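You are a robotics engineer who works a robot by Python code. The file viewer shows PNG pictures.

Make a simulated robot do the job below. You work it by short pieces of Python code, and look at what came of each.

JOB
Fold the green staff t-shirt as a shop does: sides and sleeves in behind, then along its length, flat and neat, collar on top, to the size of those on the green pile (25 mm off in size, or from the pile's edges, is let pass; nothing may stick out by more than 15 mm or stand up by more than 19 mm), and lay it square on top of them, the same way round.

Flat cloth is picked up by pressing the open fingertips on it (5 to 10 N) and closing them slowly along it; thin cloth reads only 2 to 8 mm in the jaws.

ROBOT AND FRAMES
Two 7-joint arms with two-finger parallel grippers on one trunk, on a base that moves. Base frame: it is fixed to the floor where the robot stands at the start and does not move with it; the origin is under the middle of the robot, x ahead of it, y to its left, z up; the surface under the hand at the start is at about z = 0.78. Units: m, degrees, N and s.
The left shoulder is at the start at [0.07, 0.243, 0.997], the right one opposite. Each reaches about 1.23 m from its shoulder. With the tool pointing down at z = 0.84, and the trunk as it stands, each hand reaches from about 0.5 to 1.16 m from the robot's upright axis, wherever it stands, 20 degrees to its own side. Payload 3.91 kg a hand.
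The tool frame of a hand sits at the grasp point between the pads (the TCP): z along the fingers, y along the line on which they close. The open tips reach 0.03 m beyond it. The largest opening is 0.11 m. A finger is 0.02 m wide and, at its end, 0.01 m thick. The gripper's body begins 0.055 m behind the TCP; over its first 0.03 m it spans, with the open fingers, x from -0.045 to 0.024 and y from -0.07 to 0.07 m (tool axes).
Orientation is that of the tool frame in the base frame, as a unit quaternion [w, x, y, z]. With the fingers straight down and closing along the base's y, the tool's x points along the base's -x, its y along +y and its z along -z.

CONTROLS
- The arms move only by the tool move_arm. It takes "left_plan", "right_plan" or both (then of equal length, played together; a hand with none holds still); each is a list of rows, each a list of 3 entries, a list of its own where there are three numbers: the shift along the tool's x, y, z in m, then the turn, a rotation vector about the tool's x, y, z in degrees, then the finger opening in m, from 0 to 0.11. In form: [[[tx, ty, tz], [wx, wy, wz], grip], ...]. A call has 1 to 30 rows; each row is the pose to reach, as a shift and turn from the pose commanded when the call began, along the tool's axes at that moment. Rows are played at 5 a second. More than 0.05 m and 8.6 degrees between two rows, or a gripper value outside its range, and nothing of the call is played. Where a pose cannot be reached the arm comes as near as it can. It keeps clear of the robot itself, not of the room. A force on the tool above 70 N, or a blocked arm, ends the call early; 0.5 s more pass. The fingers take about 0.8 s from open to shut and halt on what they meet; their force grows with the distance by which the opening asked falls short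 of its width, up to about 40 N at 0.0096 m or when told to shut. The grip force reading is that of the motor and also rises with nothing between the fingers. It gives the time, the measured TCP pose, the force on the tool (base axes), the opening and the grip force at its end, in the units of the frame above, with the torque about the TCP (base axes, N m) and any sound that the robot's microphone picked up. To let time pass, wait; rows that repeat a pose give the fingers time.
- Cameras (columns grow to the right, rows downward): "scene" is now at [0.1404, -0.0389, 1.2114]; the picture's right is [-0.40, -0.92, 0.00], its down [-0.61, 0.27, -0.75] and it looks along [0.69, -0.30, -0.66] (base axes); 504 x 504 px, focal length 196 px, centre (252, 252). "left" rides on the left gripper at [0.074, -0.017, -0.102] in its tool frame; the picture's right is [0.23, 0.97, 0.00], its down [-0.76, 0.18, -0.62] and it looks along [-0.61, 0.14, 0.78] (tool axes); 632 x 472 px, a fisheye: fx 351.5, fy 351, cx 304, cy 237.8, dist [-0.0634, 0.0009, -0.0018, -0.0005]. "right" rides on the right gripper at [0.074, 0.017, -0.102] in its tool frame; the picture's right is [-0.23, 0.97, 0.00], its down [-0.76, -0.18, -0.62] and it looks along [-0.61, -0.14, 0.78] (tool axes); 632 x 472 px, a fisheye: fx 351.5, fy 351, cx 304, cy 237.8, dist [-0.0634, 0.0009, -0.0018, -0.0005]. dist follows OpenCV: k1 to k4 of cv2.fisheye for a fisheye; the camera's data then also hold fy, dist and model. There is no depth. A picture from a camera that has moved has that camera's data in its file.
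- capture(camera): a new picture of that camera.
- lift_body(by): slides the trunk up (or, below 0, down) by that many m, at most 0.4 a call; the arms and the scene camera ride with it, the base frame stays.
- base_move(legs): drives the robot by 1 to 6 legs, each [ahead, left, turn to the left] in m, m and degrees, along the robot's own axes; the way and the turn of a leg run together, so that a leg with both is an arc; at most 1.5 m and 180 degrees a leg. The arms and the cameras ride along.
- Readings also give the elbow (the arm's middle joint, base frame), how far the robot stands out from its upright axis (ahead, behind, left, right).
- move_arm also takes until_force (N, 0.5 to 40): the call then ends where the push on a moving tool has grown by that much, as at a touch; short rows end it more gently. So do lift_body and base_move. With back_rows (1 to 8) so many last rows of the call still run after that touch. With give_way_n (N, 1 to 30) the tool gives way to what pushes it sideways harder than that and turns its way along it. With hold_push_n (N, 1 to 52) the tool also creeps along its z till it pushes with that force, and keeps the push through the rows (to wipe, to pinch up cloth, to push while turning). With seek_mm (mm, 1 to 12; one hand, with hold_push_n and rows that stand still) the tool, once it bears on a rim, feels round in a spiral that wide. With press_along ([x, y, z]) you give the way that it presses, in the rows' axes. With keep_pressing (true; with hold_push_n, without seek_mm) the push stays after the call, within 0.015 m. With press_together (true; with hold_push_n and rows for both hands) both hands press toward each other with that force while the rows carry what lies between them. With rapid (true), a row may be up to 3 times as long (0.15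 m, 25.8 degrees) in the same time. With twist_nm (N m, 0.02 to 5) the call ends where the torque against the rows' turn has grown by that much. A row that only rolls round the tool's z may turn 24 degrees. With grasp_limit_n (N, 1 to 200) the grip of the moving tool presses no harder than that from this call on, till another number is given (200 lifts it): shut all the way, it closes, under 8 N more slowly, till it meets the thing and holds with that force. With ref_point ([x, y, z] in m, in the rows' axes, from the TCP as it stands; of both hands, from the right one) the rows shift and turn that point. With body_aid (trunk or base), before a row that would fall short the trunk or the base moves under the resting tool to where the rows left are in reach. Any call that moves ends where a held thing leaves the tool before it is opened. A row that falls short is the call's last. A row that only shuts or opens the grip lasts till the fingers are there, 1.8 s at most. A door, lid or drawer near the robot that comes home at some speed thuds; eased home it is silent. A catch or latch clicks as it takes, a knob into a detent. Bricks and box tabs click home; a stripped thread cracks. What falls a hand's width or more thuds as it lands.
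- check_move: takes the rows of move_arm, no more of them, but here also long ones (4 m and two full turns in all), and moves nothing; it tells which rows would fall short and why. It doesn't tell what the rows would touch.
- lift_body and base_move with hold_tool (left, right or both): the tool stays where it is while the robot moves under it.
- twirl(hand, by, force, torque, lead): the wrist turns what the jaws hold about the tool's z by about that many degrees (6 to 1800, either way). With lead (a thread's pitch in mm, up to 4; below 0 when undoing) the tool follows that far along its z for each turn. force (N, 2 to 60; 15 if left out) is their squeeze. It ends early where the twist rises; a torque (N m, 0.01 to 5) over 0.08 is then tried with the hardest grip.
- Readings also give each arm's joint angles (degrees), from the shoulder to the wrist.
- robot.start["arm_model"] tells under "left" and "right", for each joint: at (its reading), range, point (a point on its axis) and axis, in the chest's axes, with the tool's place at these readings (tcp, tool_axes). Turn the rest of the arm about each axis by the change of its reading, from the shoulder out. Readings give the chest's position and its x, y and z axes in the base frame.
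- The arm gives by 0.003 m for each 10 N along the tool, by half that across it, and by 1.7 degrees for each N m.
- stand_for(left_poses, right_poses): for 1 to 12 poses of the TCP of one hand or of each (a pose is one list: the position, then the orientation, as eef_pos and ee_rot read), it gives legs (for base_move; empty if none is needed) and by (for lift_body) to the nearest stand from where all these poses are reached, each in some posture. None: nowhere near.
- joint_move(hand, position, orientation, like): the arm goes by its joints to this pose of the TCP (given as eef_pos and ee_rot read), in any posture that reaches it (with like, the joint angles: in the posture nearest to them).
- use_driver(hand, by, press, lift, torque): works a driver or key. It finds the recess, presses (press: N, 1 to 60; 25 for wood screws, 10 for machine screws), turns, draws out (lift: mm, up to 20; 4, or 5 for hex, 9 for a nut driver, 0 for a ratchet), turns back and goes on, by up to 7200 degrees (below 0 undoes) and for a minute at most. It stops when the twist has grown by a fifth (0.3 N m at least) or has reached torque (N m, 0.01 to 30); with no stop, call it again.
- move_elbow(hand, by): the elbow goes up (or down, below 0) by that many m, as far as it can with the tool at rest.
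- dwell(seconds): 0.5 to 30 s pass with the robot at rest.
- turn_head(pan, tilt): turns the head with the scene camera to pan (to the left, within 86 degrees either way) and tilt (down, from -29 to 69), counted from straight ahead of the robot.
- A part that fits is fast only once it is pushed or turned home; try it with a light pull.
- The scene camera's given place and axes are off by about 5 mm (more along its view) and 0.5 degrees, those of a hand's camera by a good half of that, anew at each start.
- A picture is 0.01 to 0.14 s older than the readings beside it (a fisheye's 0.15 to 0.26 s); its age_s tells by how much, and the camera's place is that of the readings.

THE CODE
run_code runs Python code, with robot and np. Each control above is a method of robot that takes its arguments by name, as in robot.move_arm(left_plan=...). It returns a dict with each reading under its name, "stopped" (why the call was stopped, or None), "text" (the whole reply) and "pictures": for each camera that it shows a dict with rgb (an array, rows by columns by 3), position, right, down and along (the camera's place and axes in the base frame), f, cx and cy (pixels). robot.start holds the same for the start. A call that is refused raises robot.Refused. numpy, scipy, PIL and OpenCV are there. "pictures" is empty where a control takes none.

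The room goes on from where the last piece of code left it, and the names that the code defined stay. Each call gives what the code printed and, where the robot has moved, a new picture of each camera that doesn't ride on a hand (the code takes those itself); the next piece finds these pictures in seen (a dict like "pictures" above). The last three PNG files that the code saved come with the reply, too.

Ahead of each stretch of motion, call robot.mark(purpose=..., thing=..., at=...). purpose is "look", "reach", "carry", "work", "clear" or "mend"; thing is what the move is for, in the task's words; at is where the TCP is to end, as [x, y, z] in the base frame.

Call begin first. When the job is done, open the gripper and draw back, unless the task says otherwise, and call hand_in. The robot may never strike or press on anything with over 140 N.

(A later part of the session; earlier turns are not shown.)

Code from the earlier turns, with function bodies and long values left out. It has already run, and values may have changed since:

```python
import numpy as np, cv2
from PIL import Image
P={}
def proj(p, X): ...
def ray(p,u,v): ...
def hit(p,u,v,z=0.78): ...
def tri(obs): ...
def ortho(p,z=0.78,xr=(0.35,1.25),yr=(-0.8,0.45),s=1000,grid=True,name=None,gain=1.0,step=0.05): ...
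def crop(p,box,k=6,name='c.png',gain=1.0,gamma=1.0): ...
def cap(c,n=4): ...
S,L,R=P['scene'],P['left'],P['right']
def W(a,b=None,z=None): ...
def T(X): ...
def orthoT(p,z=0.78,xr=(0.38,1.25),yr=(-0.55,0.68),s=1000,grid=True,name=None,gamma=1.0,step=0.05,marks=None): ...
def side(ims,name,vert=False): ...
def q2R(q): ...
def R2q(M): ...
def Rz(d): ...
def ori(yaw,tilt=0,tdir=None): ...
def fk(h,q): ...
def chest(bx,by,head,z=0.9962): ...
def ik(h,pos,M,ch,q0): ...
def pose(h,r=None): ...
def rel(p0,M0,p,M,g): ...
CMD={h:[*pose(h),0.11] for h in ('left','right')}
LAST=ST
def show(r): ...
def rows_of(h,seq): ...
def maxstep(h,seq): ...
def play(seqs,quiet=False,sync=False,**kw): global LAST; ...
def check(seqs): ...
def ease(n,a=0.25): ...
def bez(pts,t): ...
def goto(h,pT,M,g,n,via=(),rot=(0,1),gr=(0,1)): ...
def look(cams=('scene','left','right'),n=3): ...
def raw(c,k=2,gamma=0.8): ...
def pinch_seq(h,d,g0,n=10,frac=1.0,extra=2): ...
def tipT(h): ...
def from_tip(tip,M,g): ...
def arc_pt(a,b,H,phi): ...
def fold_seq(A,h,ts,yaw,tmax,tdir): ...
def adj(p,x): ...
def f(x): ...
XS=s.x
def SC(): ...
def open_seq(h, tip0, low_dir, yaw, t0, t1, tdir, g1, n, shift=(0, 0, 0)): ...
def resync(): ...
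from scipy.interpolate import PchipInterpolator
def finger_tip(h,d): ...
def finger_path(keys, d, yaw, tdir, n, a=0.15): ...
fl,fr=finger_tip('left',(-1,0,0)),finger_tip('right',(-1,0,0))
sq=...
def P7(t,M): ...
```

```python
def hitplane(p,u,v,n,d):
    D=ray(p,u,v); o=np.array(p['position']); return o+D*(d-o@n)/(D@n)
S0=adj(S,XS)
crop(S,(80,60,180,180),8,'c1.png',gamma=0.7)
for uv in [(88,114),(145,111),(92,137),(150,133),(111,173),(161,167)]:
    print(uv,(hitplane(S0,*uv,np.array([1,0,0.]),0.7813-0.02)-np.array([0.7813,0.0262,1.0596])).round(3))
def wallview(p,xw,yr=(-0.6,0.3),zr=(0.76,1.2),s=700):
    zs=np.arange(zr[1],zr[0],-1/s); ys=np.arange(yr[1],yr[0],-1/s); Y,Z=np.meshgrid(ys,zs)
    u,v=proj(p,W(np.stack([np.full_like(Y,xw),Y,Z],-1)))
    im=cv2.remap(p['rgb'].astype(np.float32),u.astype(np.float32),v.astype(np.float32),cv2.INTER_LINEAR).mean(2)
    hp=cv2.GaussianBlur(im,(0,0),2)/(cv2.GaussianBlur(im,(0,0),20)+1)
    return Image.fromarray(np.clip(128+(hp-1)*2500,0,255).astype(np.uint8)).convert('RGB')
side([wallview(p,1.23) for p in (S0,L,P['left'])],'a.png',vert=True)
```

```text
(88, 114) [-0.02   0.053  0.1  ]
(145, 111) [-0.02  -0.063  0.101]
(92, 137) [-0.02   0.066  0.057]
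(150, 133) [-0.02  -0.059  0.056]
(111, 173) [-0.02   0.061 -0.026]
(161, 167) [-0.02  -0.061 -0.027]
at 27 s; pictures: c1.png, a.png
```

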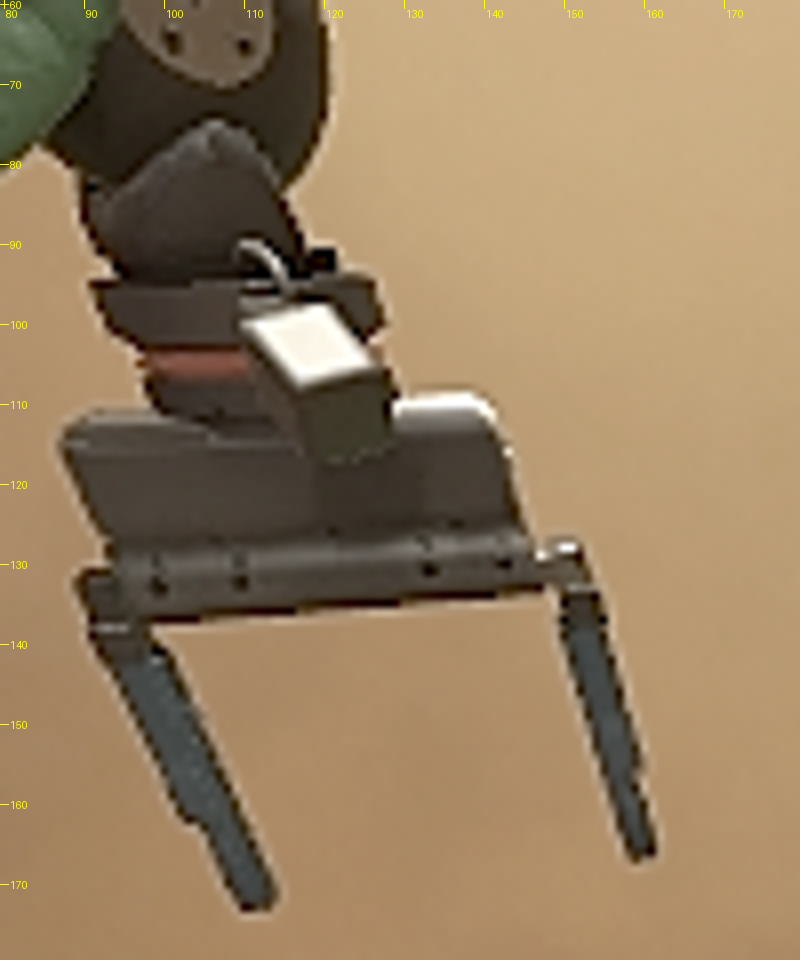

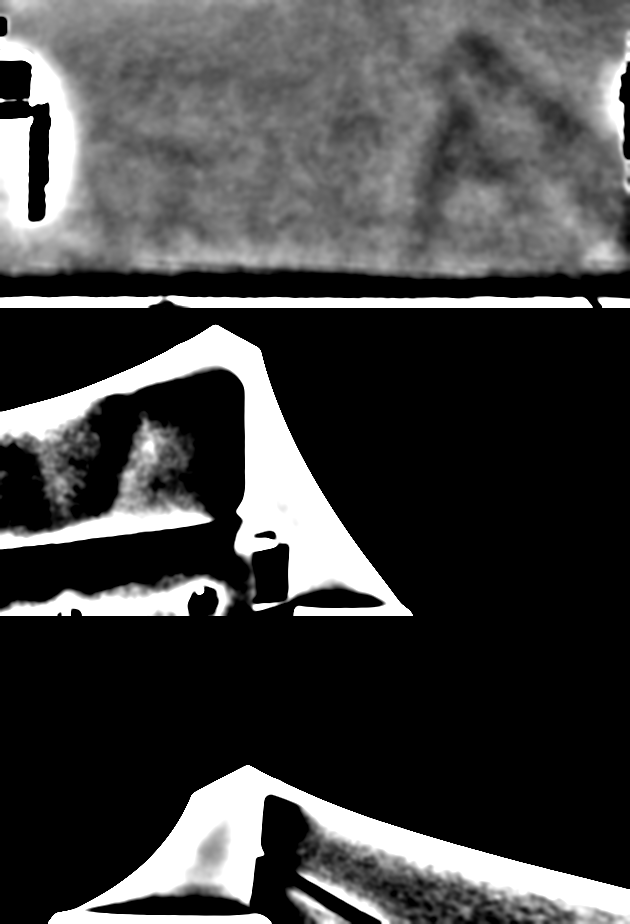

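```python
robot.mark(purpose='reach',thing='green staff t-shirt: far sleeve and hem corner',at=W(1.145,0.03,0.81).tolist())
r=robot.base_move(legs=[[0.064,-0.1235,-17.6]],hold_tool='both'); LAST=r; show(r)
print(r['robot x, y, heading'],T(r['robot x, y, heading'][:2]+[0]),r['stands out'])
r=robot.turn_head(pan=8,tilt=40); LAST=r
resync()
look()
orthoT(SC(),z=0.784,name='b.png')
```

```text
t 30.8 stopped None
left T [0.9594 0.0793 0.8476] tip [0.9626 0.0792 0.8178] dcmd [-2.3 11.3  0.2] ang 0.22 F [-0.3  0.1  0.3] M [-0.02 -0.04  0.01] w 0.0503 gf 0.0 q [109.8, 43.2, -113.6, 92.9, 98.7, -75.6, -38.7]
right T [ 0.838  -0.4329  0.8486] tip [ 0.841  -0.4328  0.8188] dcmd [1.2 9.1 1.2] ang 0.22 F [-0.2  0.2  0. ] M [-0.02 -0.03  0.  ] w 0.05 gf 0.0 q [114.7, 47.9, -117.5, 105.2, -81.0, 73.3, -41.6]
[0.0464, -0.1271, -17.4] [ 0.07320726 -0.11378958  0.        ] [0.92, 0.27, 0.68, 0.72]
at 32 s; pictures: scene, b.png
```

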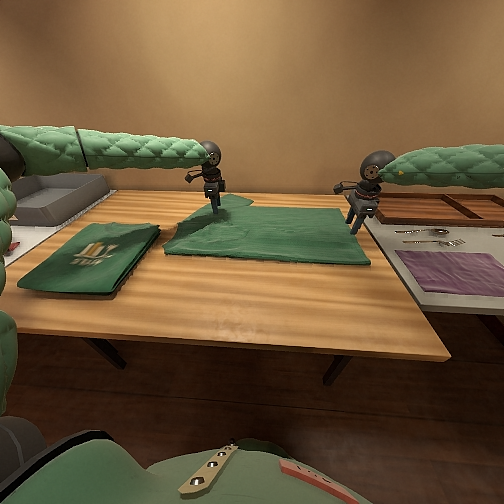

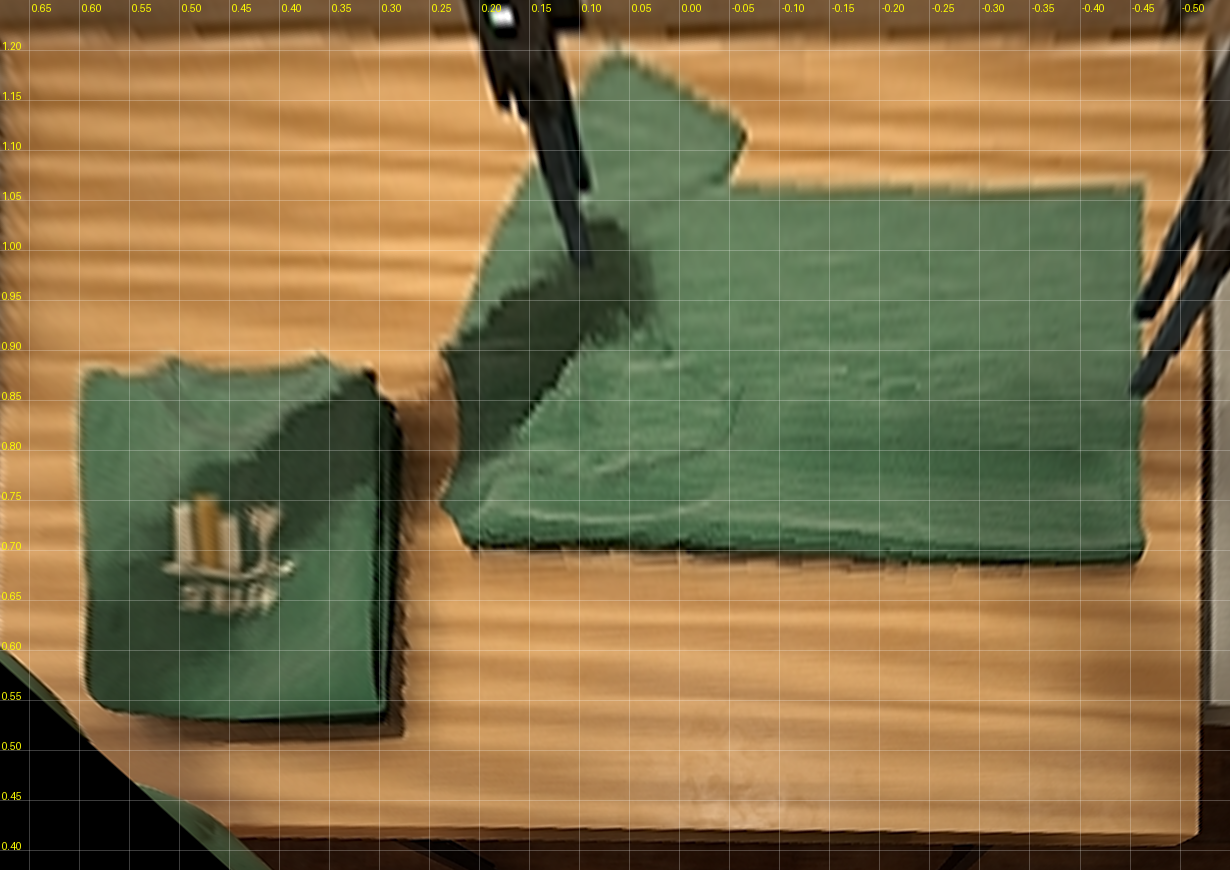

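```python
sq={'left':goto('left',(1.143,0.03,0.8185),ori(-90),0.05,10,via=[(1.08,0.04,0.87),(1.143,0.03,0.86)]),
    'right':goto('right',(1.042,-0.447,0.8185),ori(-90),0.044,10,via=[(0.97,-0.44,0.87),(1.042,-0.447,0.86)])}
check(sq)
r=play(sq)
look()
side([raw('left',1.2),raw('right',1.2)],'a.png')
def fmarks(h):
    p,M=pose(h,LAST); g=LAST[h+'_gripper_width']; return [T(p+0.03*M[:,2]+s*g/2*M[:,1]+e*0.01*M[:,0]) for s in(-1,1) for e in (-1,1)]
side([orthoT(P['left'],z=0.784,xr=(1.0,1.25),yr=(-0.08,0.17),s=2800,marks=fmarks('left')),orthoT(P['right'],z=0.784,xr=(0.9,1.15),yr=(-0.55,-0.3),s=2800,marks=fmarks('right'))],'b.png')
```

```text
left max step [0.037 0.744] 10
right max step [0.04 0.7 ] 10
every row is in reach
t 34.7 stopped None
left T [1.1436 0.0294 0.8185] tip [1.1437 0.0294 0.7885] dcmd [ 0.6 -0.6  0. ] ang 0.17 F [0.1 0.2 0.1] M [-0.02  0.01  0.01] w 0.0503 gf 0.1 q [99.7, 21.7, -110.6, 49.8, 107.6, -82.4, -60.0]
right T [ 1.0425 -0.447   0.8187] tip [ 1.0426 -0.447   0.7887] dcmd [0.5 0.  0.2] ang 0.36 F [-0.5 -0.   0.2] M [-0.01 -0.04 -0.01] w 0.044 gf 0.1 q [104.4, 30.2, -114.8, 66.5, -72.1, 78.6, -62.5]
at 35 s; pictures: scene, a.png, b.png
```

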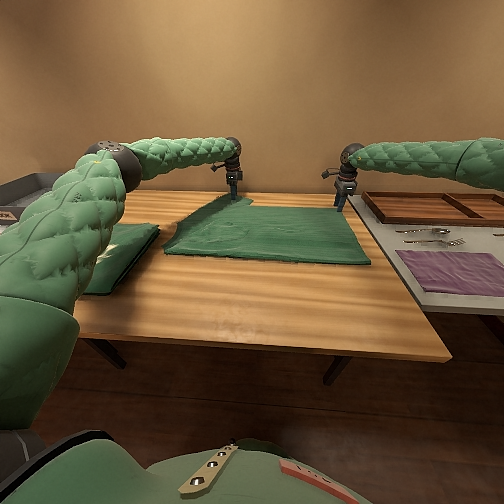

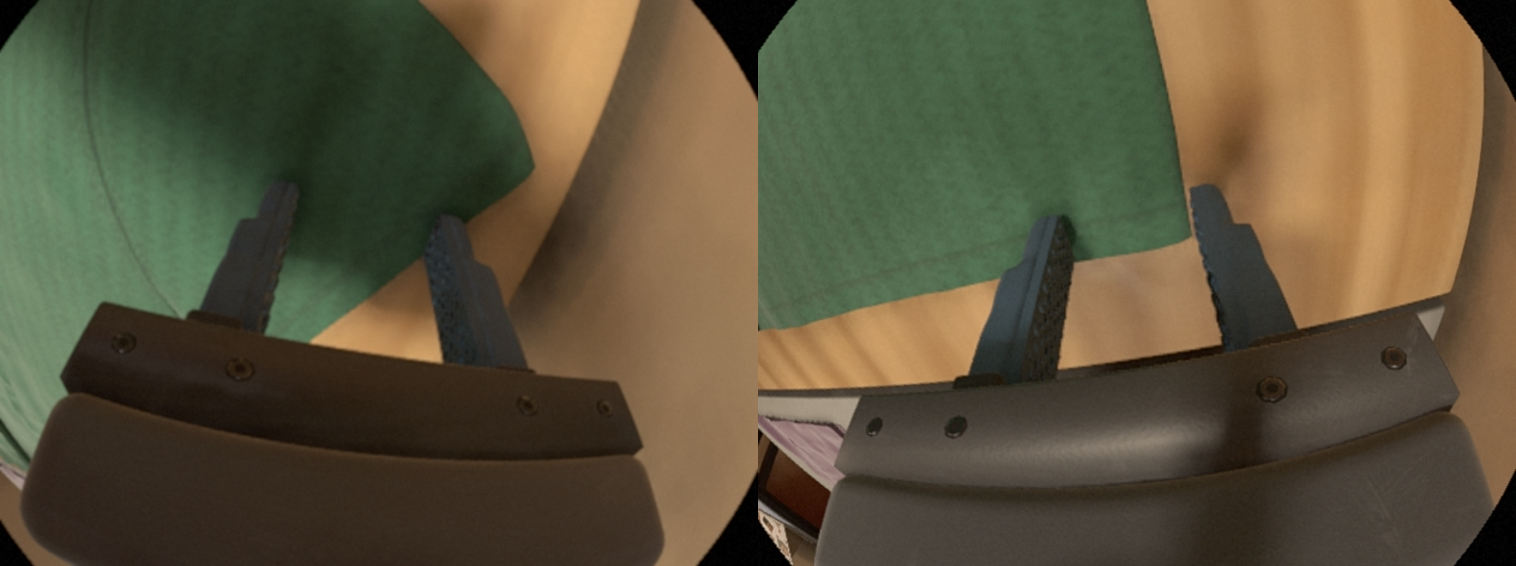

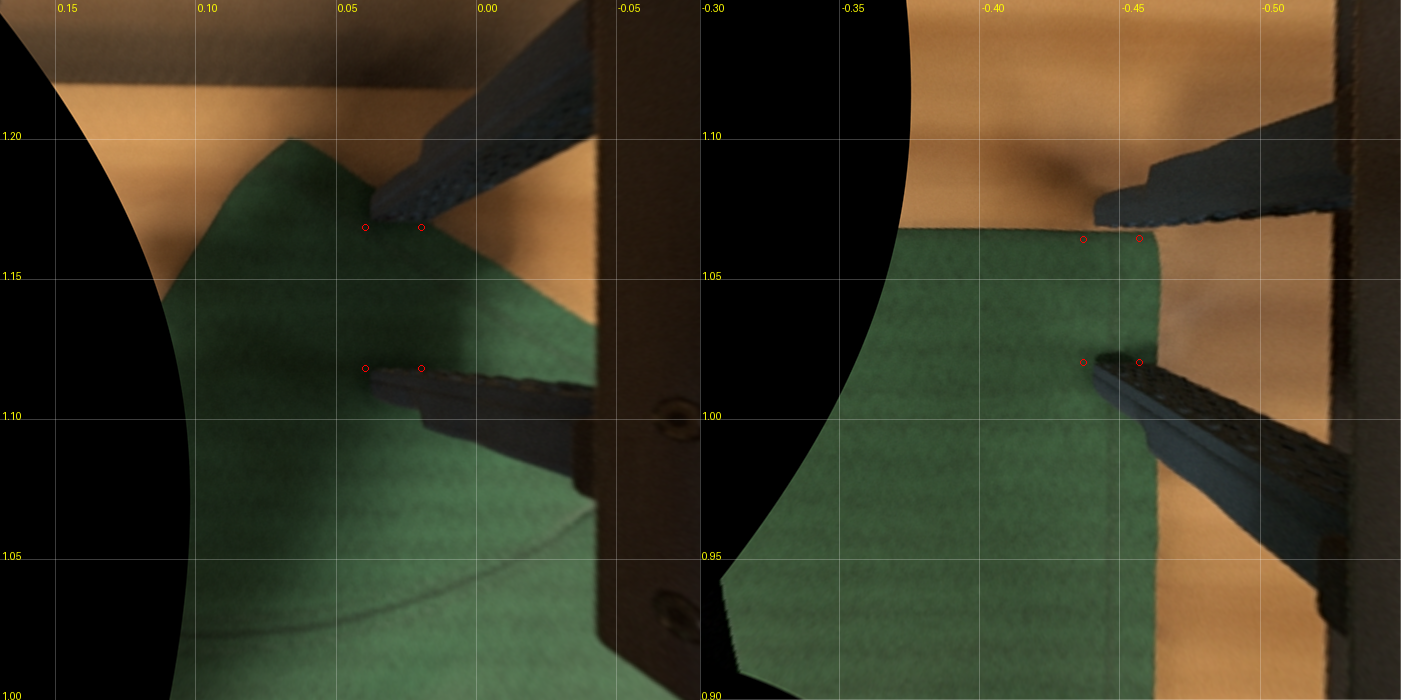

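```python
sq={'left':goto('left',(1.143,0.032,0.8155),ori(-90),0.05,2),'right':goto('right',(1.0355,-0.444,0.8155),ori(-90),0.044,2)}
r=play(sq,quiet=True)
robot.mark(purpose='work',thing='green staff t-shirt: pinch far sleeve and hem corner',at=W(1.12,0.032,0.813).tolist())
sq={h:[tuple(CMD[h])]*4+pinch_seq(h,(-1,0,0),CMD[h][2],n=8,extra=1) for h in CMD}
r=play(sq,hold_push_n=7,sync=True)
look()
side([raw('left',1.2),raw('right',1.2)],'a.png')
side([orthoT(P['left'],z=0.784,xr=(1.0,1.25),yr=(-0.08,0.17),s=2800),orthoT(P['right'],z=0.784,xr=(0.9,1.15),yr=(-0.55,-0.3),s=2800)],'b.png')
```

```text
t 39.4 stopped None
left T [1.1204 0.0313 0.8125] tip [1.1204 0.0312 0.7825] dcmd [0. 0. 0.] ang 0.0 F [1.  0.2 6.8] M [-0.01 -0.04 -0.03] w 0.0033 gf 30.9 q [99.9, 24.6, -109.9, 56.0, 106.2, -81.6, -56.6]
right T [ 1.0166 -0.4441  0.8123] tip [ 1.0168 -0.444   0.7823] dcmd [0. 0. 0.] ang 0.0 F [1.4 0.9 7.2] M [-0.05  0.05  0.  ] w 0.0041 gf 40.1 q [104.8, 32.6, -114.9, 71.8, -73.1, 77.5, -59.8]
at 39 s; pictures: scene, a.png, b.png
```

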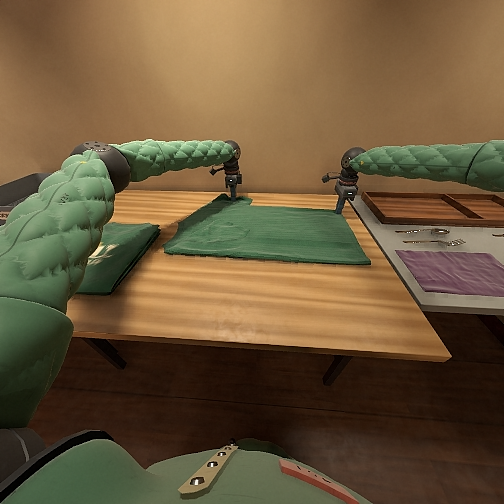

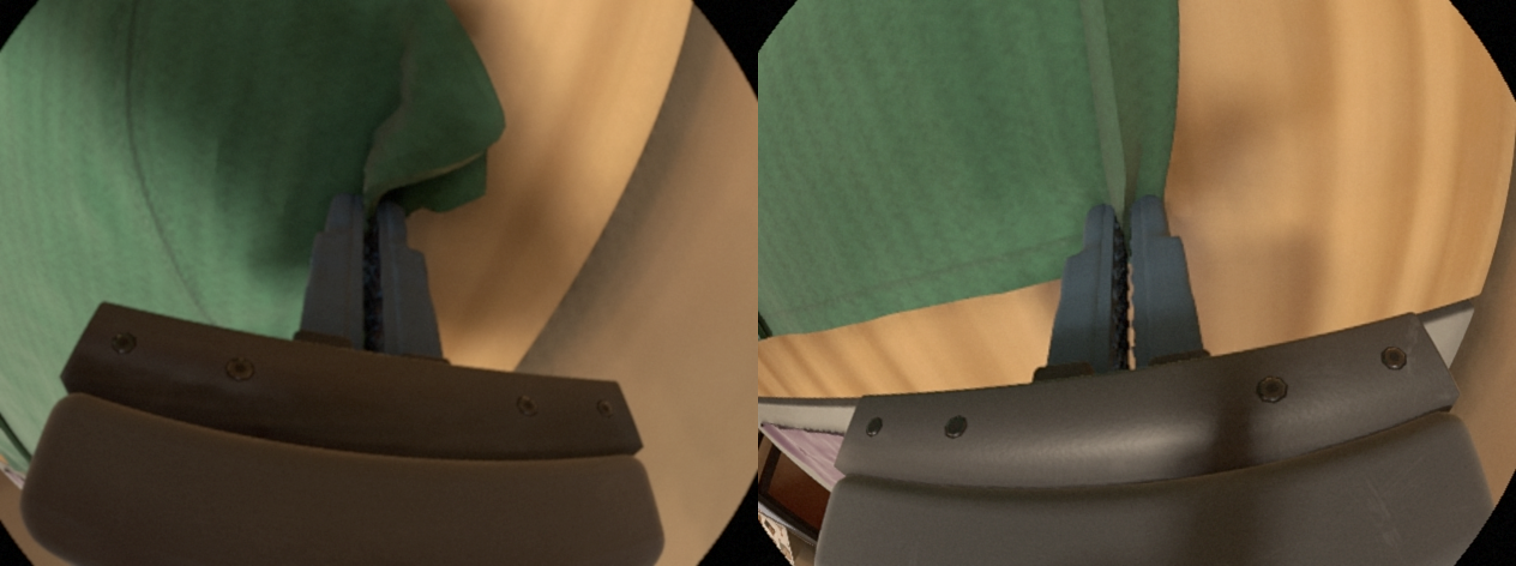

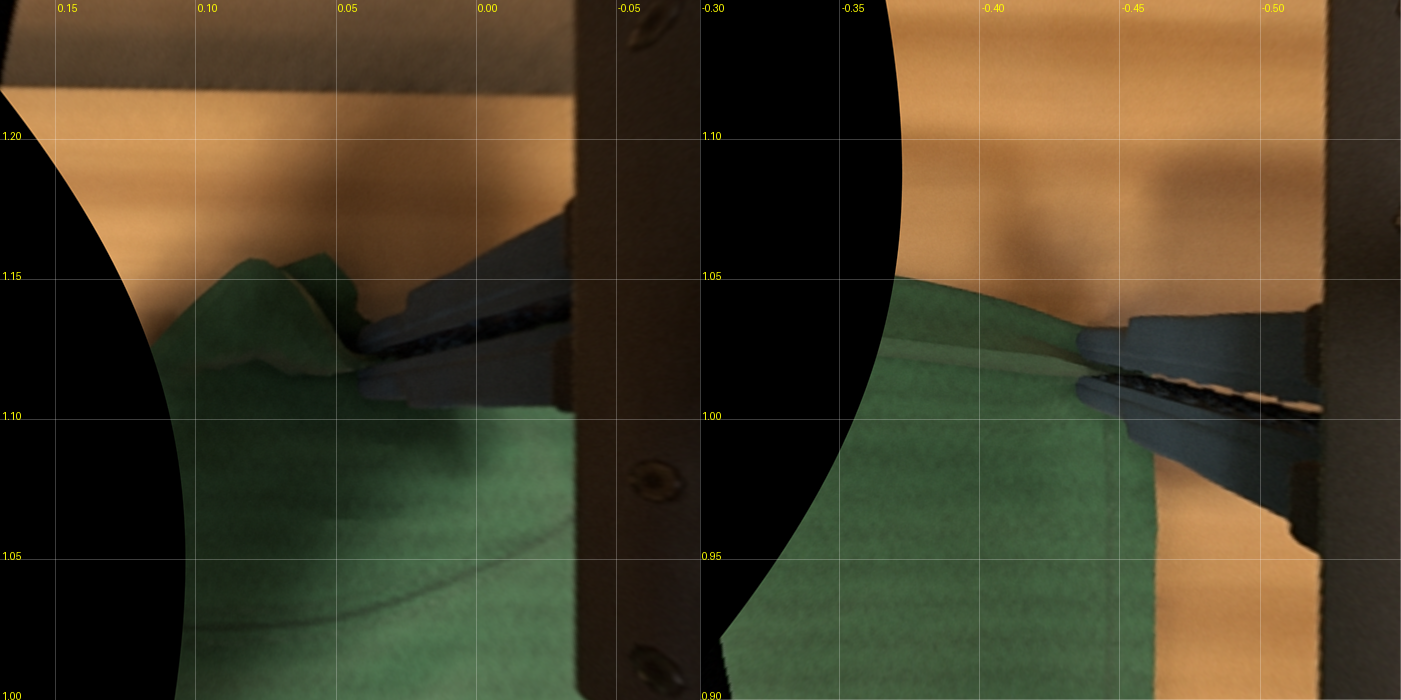

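```python
for h in CMD: CMD[h][0]=CMD[h][0]-np.array([0,0,0.003])   # the press leaves the aim 3 mm under the reading
A2={'left':(tipT('left'),np.array([0.860,0.035,0.799]),0.112),'right':(tipT('right'),np.array([0.907,-0.443,0.7945]),0.047)}
sq={h:fold_seq(A2,h,ease(18),-90,40,0) for h in CMD}
check(sq)
robot.mark(purpose='work',thing='green staff t-shirt: fold far side and sleeve in',at=sq['left'][-1][0].tolist())
r=play(sq)
look()
side([raw('left',1.2),raw('right',1.2)],'a.png')
side([orthoT(P['left'],z=0.792,xr=(0.7,1.05),yr=(-0.08,0.27),s=2000),orthoT(P['right'],z=0.79,xr=(0.7,1.05),yr=(-0.6,-0.25),s=2000)],'b.png')
crop(P['scene'],(140,170,400,280),6,'c1.png',gamma=0.8)
```

```text
left max step [0.029 2.71 ] 18
right max step [0.013 2.71 ] 18
every row is in reach
t 44.2 stopped None
left T [0.8407 0.0352 0.8209] tip [0.86   0.0352 0.7979] dcmd [ 0.   0.2 -1.1] ang 0.11 F [0.  0.3 1. ] M [-0.04  0.12 -0.02] w 0.0033 gf 30.9 q [111.8, 49.8, -119.0, 123.8, 52.3, -66.4, -0.2]
right T [ 0.8878 -0.4434  0.8171] tip [ 0.907  -0.4434  0.794 ] dcmd [ 0.1 -0.4 -0.4] ang 0.35 F [-0.6  0.2  0.5] M [ 0.01 -0.01  0.  ] w 0.0037 gf 39.7 q [110.8, 52.2, -119.5, 112.4, -122.2, 53.0, -20.2]
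at 45 s; pictures: scene, a.png, b.png, c1.png
```

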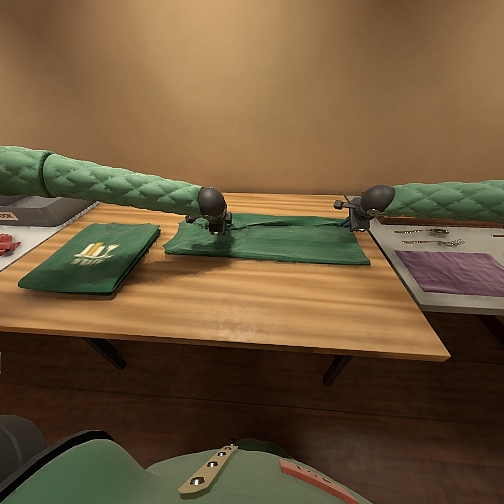

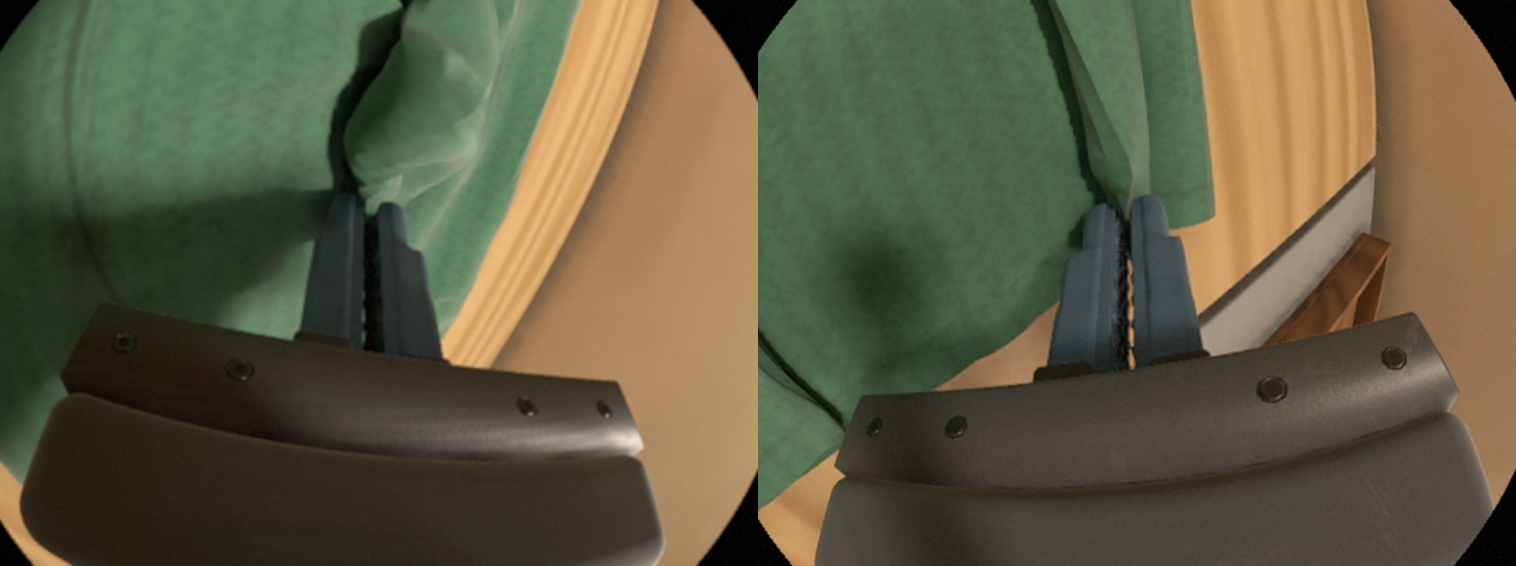

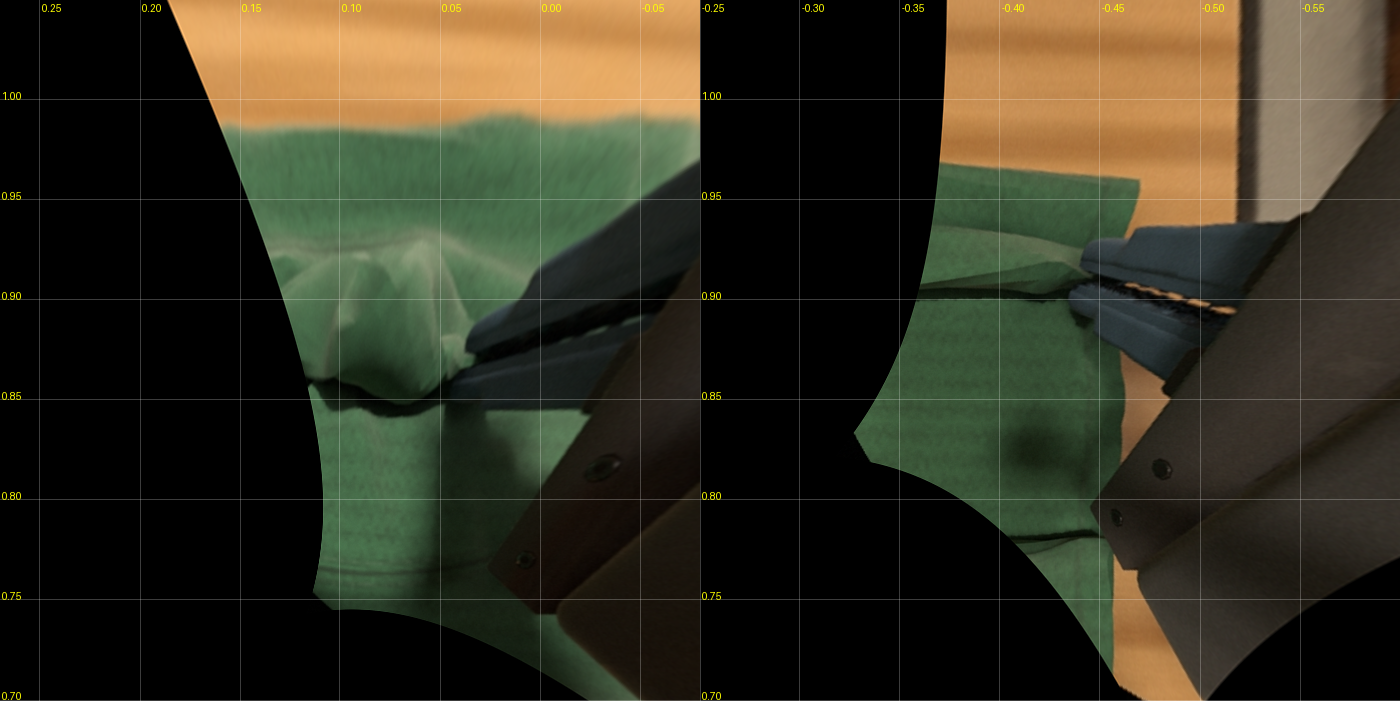

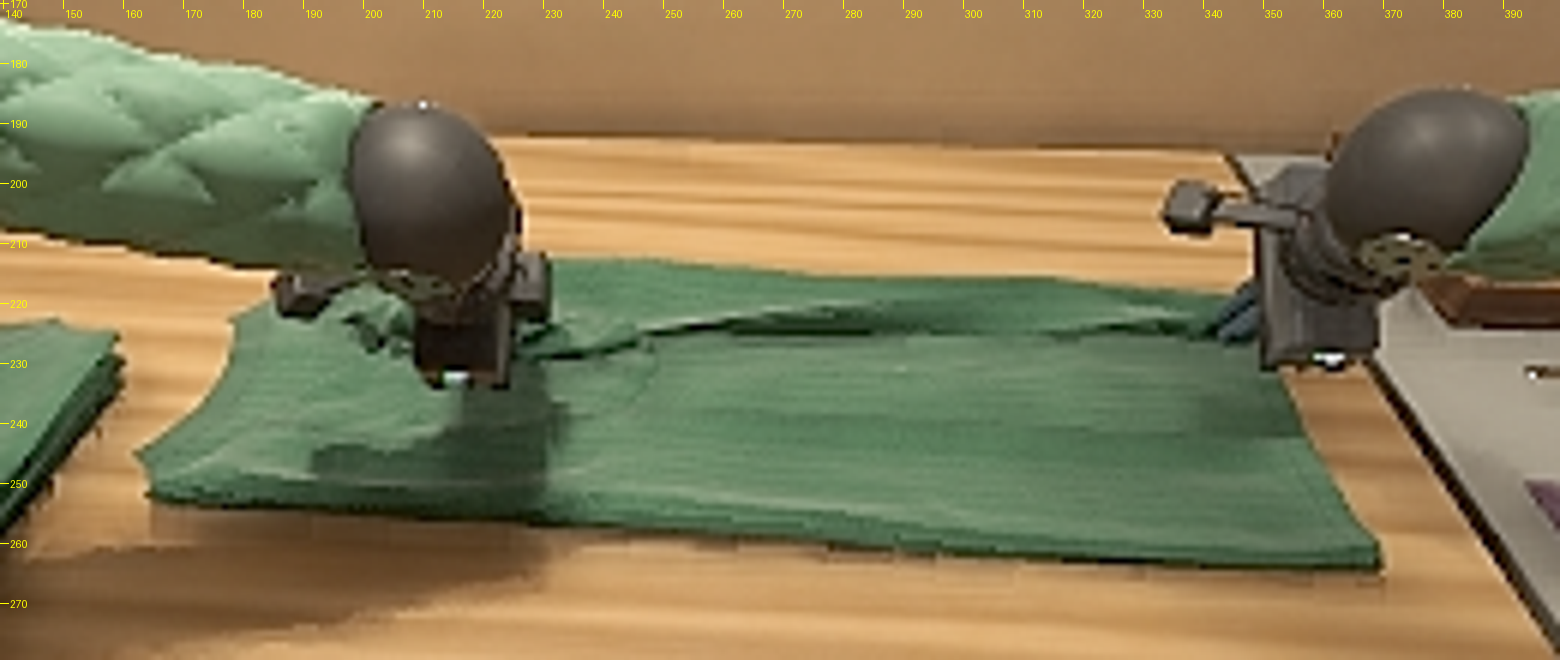

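```python
robot.mark(purpose='clear',thing='green staff t-shirt: let go of far side',at=W(0.87,0.035,0.835).tolist())
sq={'left':open_seq('left',tipT('left'),(-1,0,0),-90,40,20,0,0.066,6,shift=(-0.008,0,0)),
    'right':open_seq('right',tipT('right'),(-1,0,0),-90,40,20,0,0.05,6,shift=(-0.008,0,-0.001))}
r=play(sq)
look()
side([raw('left',1.2),raw('right',1.2)],'a.png')
side([orthoT(P['left'],z=0.797,xr=(0.78,1.0),yr=(-0.08,0.16),s=3200,gamma=0.7,step=0.02),orthoT(P['right'],z=0.794,xr=(0.78,1.0),yr=(-0.54,-0.32),s=3200,gamma=0.7,step=0.02)],'b.png')
crop(P['scene'],(140,170,400,280),6,'c1.png',gamma=0.8)
print(finger_tip('left',(1,0,0)),finger_tip('right',(1,0,0)))
```

```text
t 46.3 stopped None
left T [0.8706 0.0352 0.8369] tip [0.8808 0.0353 0.8087] dcmd [-0.3  0.2 -0.9] ang 0.38 F [-0.2  0.2  0.2] M [-0.01 -0.01  0.01] w 0.0662 gf 0.0 q [113.8, 46.3, -117.2, 112.3, 81.7, -68.0, -18.6]
right T [ 0.9097 -0.4432  0.8295] tip [ 0.9198 -0.4432  0.8013] dcmd [-0.6 -0.2 -0.1] ang 0.4 F [-0.4  0.   0.1] M [-0.01 -0.05  0.  ] w 0.0503 gf 0.1 q [112.7, 46.3, -119.0, 101.1, -92.7, 61.6, -39.7]
[0.91214033 0.035      0.82088929] [ 0.94410525 -0.443       0.80991697]
at 46 s; pictures: scene, a.png, b.png, c1.png
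```

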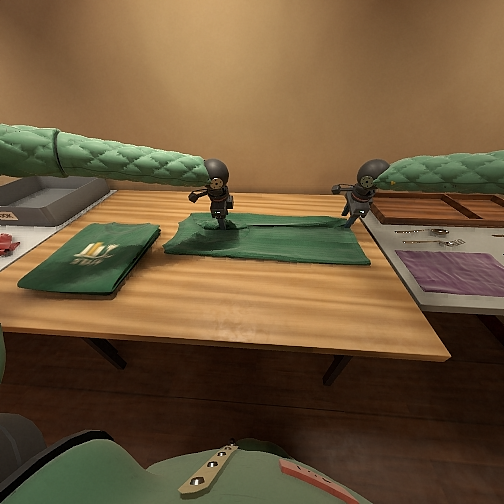

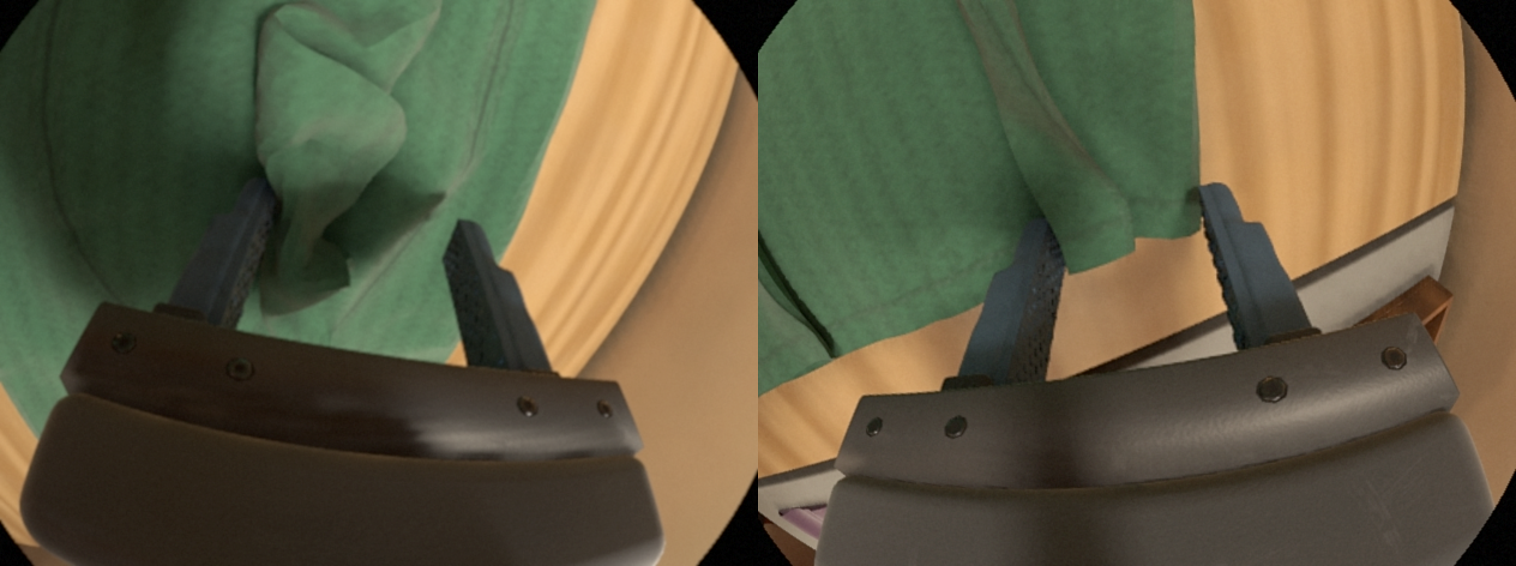

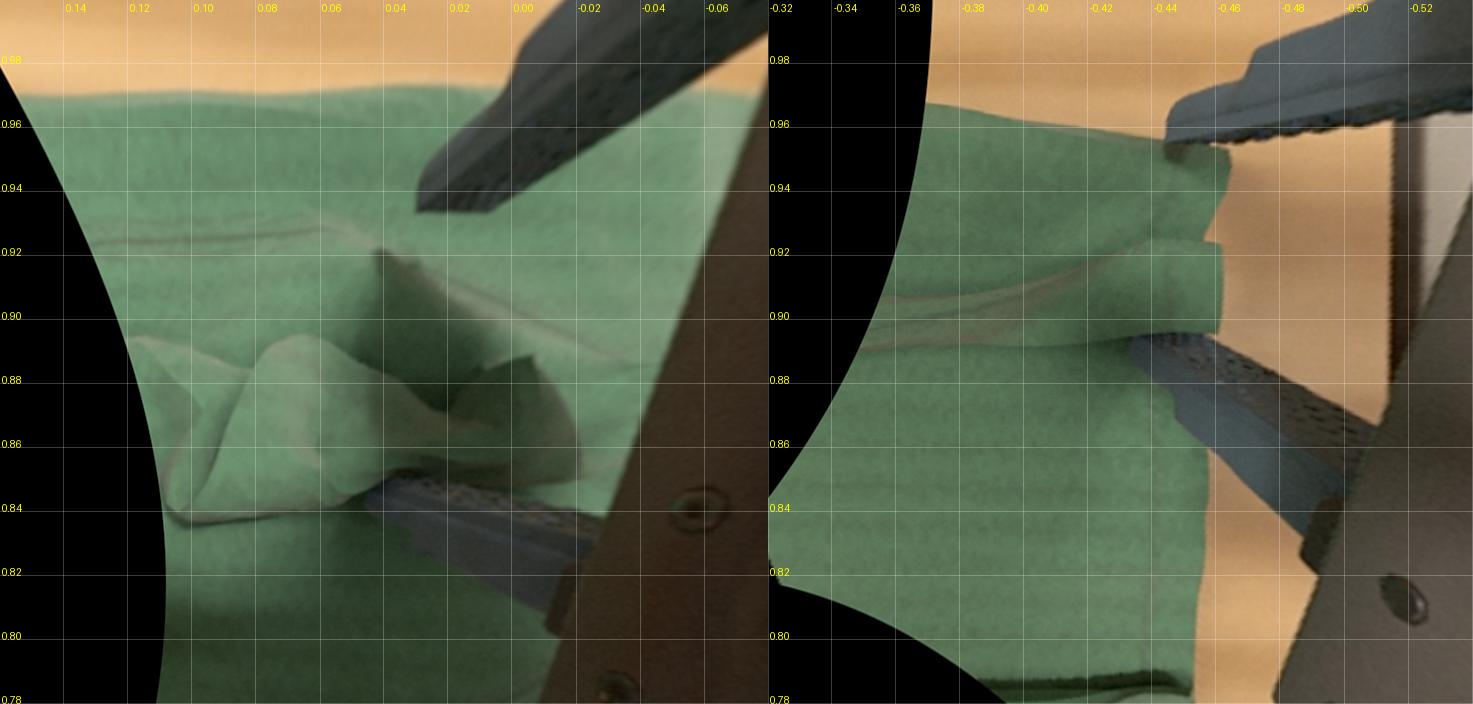

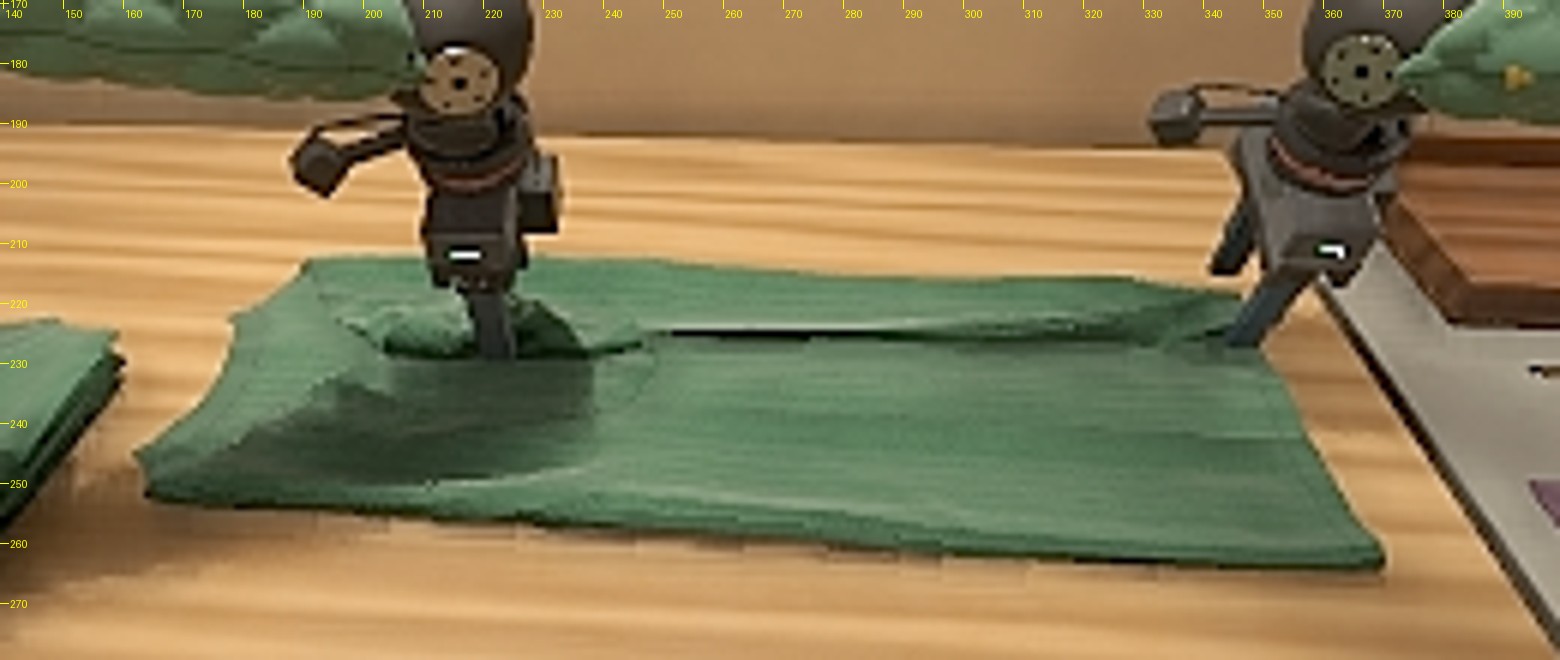

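```python
fl,fr=finger_tip('left',(1,0,0)),finger_tip('right',(1,0,0))
sq={'left':finger_path([(0,*fl,20,.066),(0.28,0.908,0.055,0.7985,0,.062),(0.5,0.85,0.062,0.7955,-10,.055),(0.85,0.775,0.066,0.7965,-12,.05),(1,0.765,0.06,0.83,-8,.05)],(1,0,0),-90,0,19),
    'right':finger_path([(0,*fr,20,.05),(0.28,0.940,-0.444,0.7965,0,.05),(0.5,0.90,-0.444,0.791,-7,.05),(0.85,0.848,-0.444,0.790,-8,.05),(1,0.835,-0.444,0.825,-6,.05)],(1,0,0),-90,0,19)}
check(sq)
robot.mark(purpose='work',thing='green staff t-shirt: brush the folded edge flat',at=sq['left'][-1][0].tolist())
r=play(sq)
look()
side([raw('left',1.2),raw('right',1.2)],'a.png')
crop(P['scene'],(140,170,400,280),6,'c1.png',gamma=0.8)
side([orthoT(P['left'],z=0.794,xr=(0.62,1.02),yr=(-0.08,0.27),s=2000),orthoT(P['right'],z=0.788,xr=(0.62,1.02),yr=(-0.6,-0.25),s=2000)],'b.png')
```

```text
left max step [0.017 4.473] 19
right max step [0.015 4.712] 19
every row is in reach
t 50.5 stopped None
left T [0.7444 0.0607 0.8623] tip [0.7401 0.0609 0.8326] dcmd [-0.1  0.7 -0.9] ang 0.51 F [ 0.1  0.1 -0.3] M [-0.01  0.03  0.  ] w 0.05 gf 0.0 q [115.9, 51.1, -114.9, 117.0, 109.4, -82.8, -25.5]
right T [ 0.8136 -0.4443  0.8574] tip [ 0.8102 -0.4443  0.8276] dcmd [ 0.3 -0.3 -0. ] ang 0.44 F [0.1 0.3 0.1] M [-0.06  0.03 -0.01] w 0.0503 gf 0.0 q [116.0, 47.0, -119.0, 102.3, -70.4, 81.8, -46.2]
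at 51 s; pictures: scene, a.png, c1.png, b.png
```

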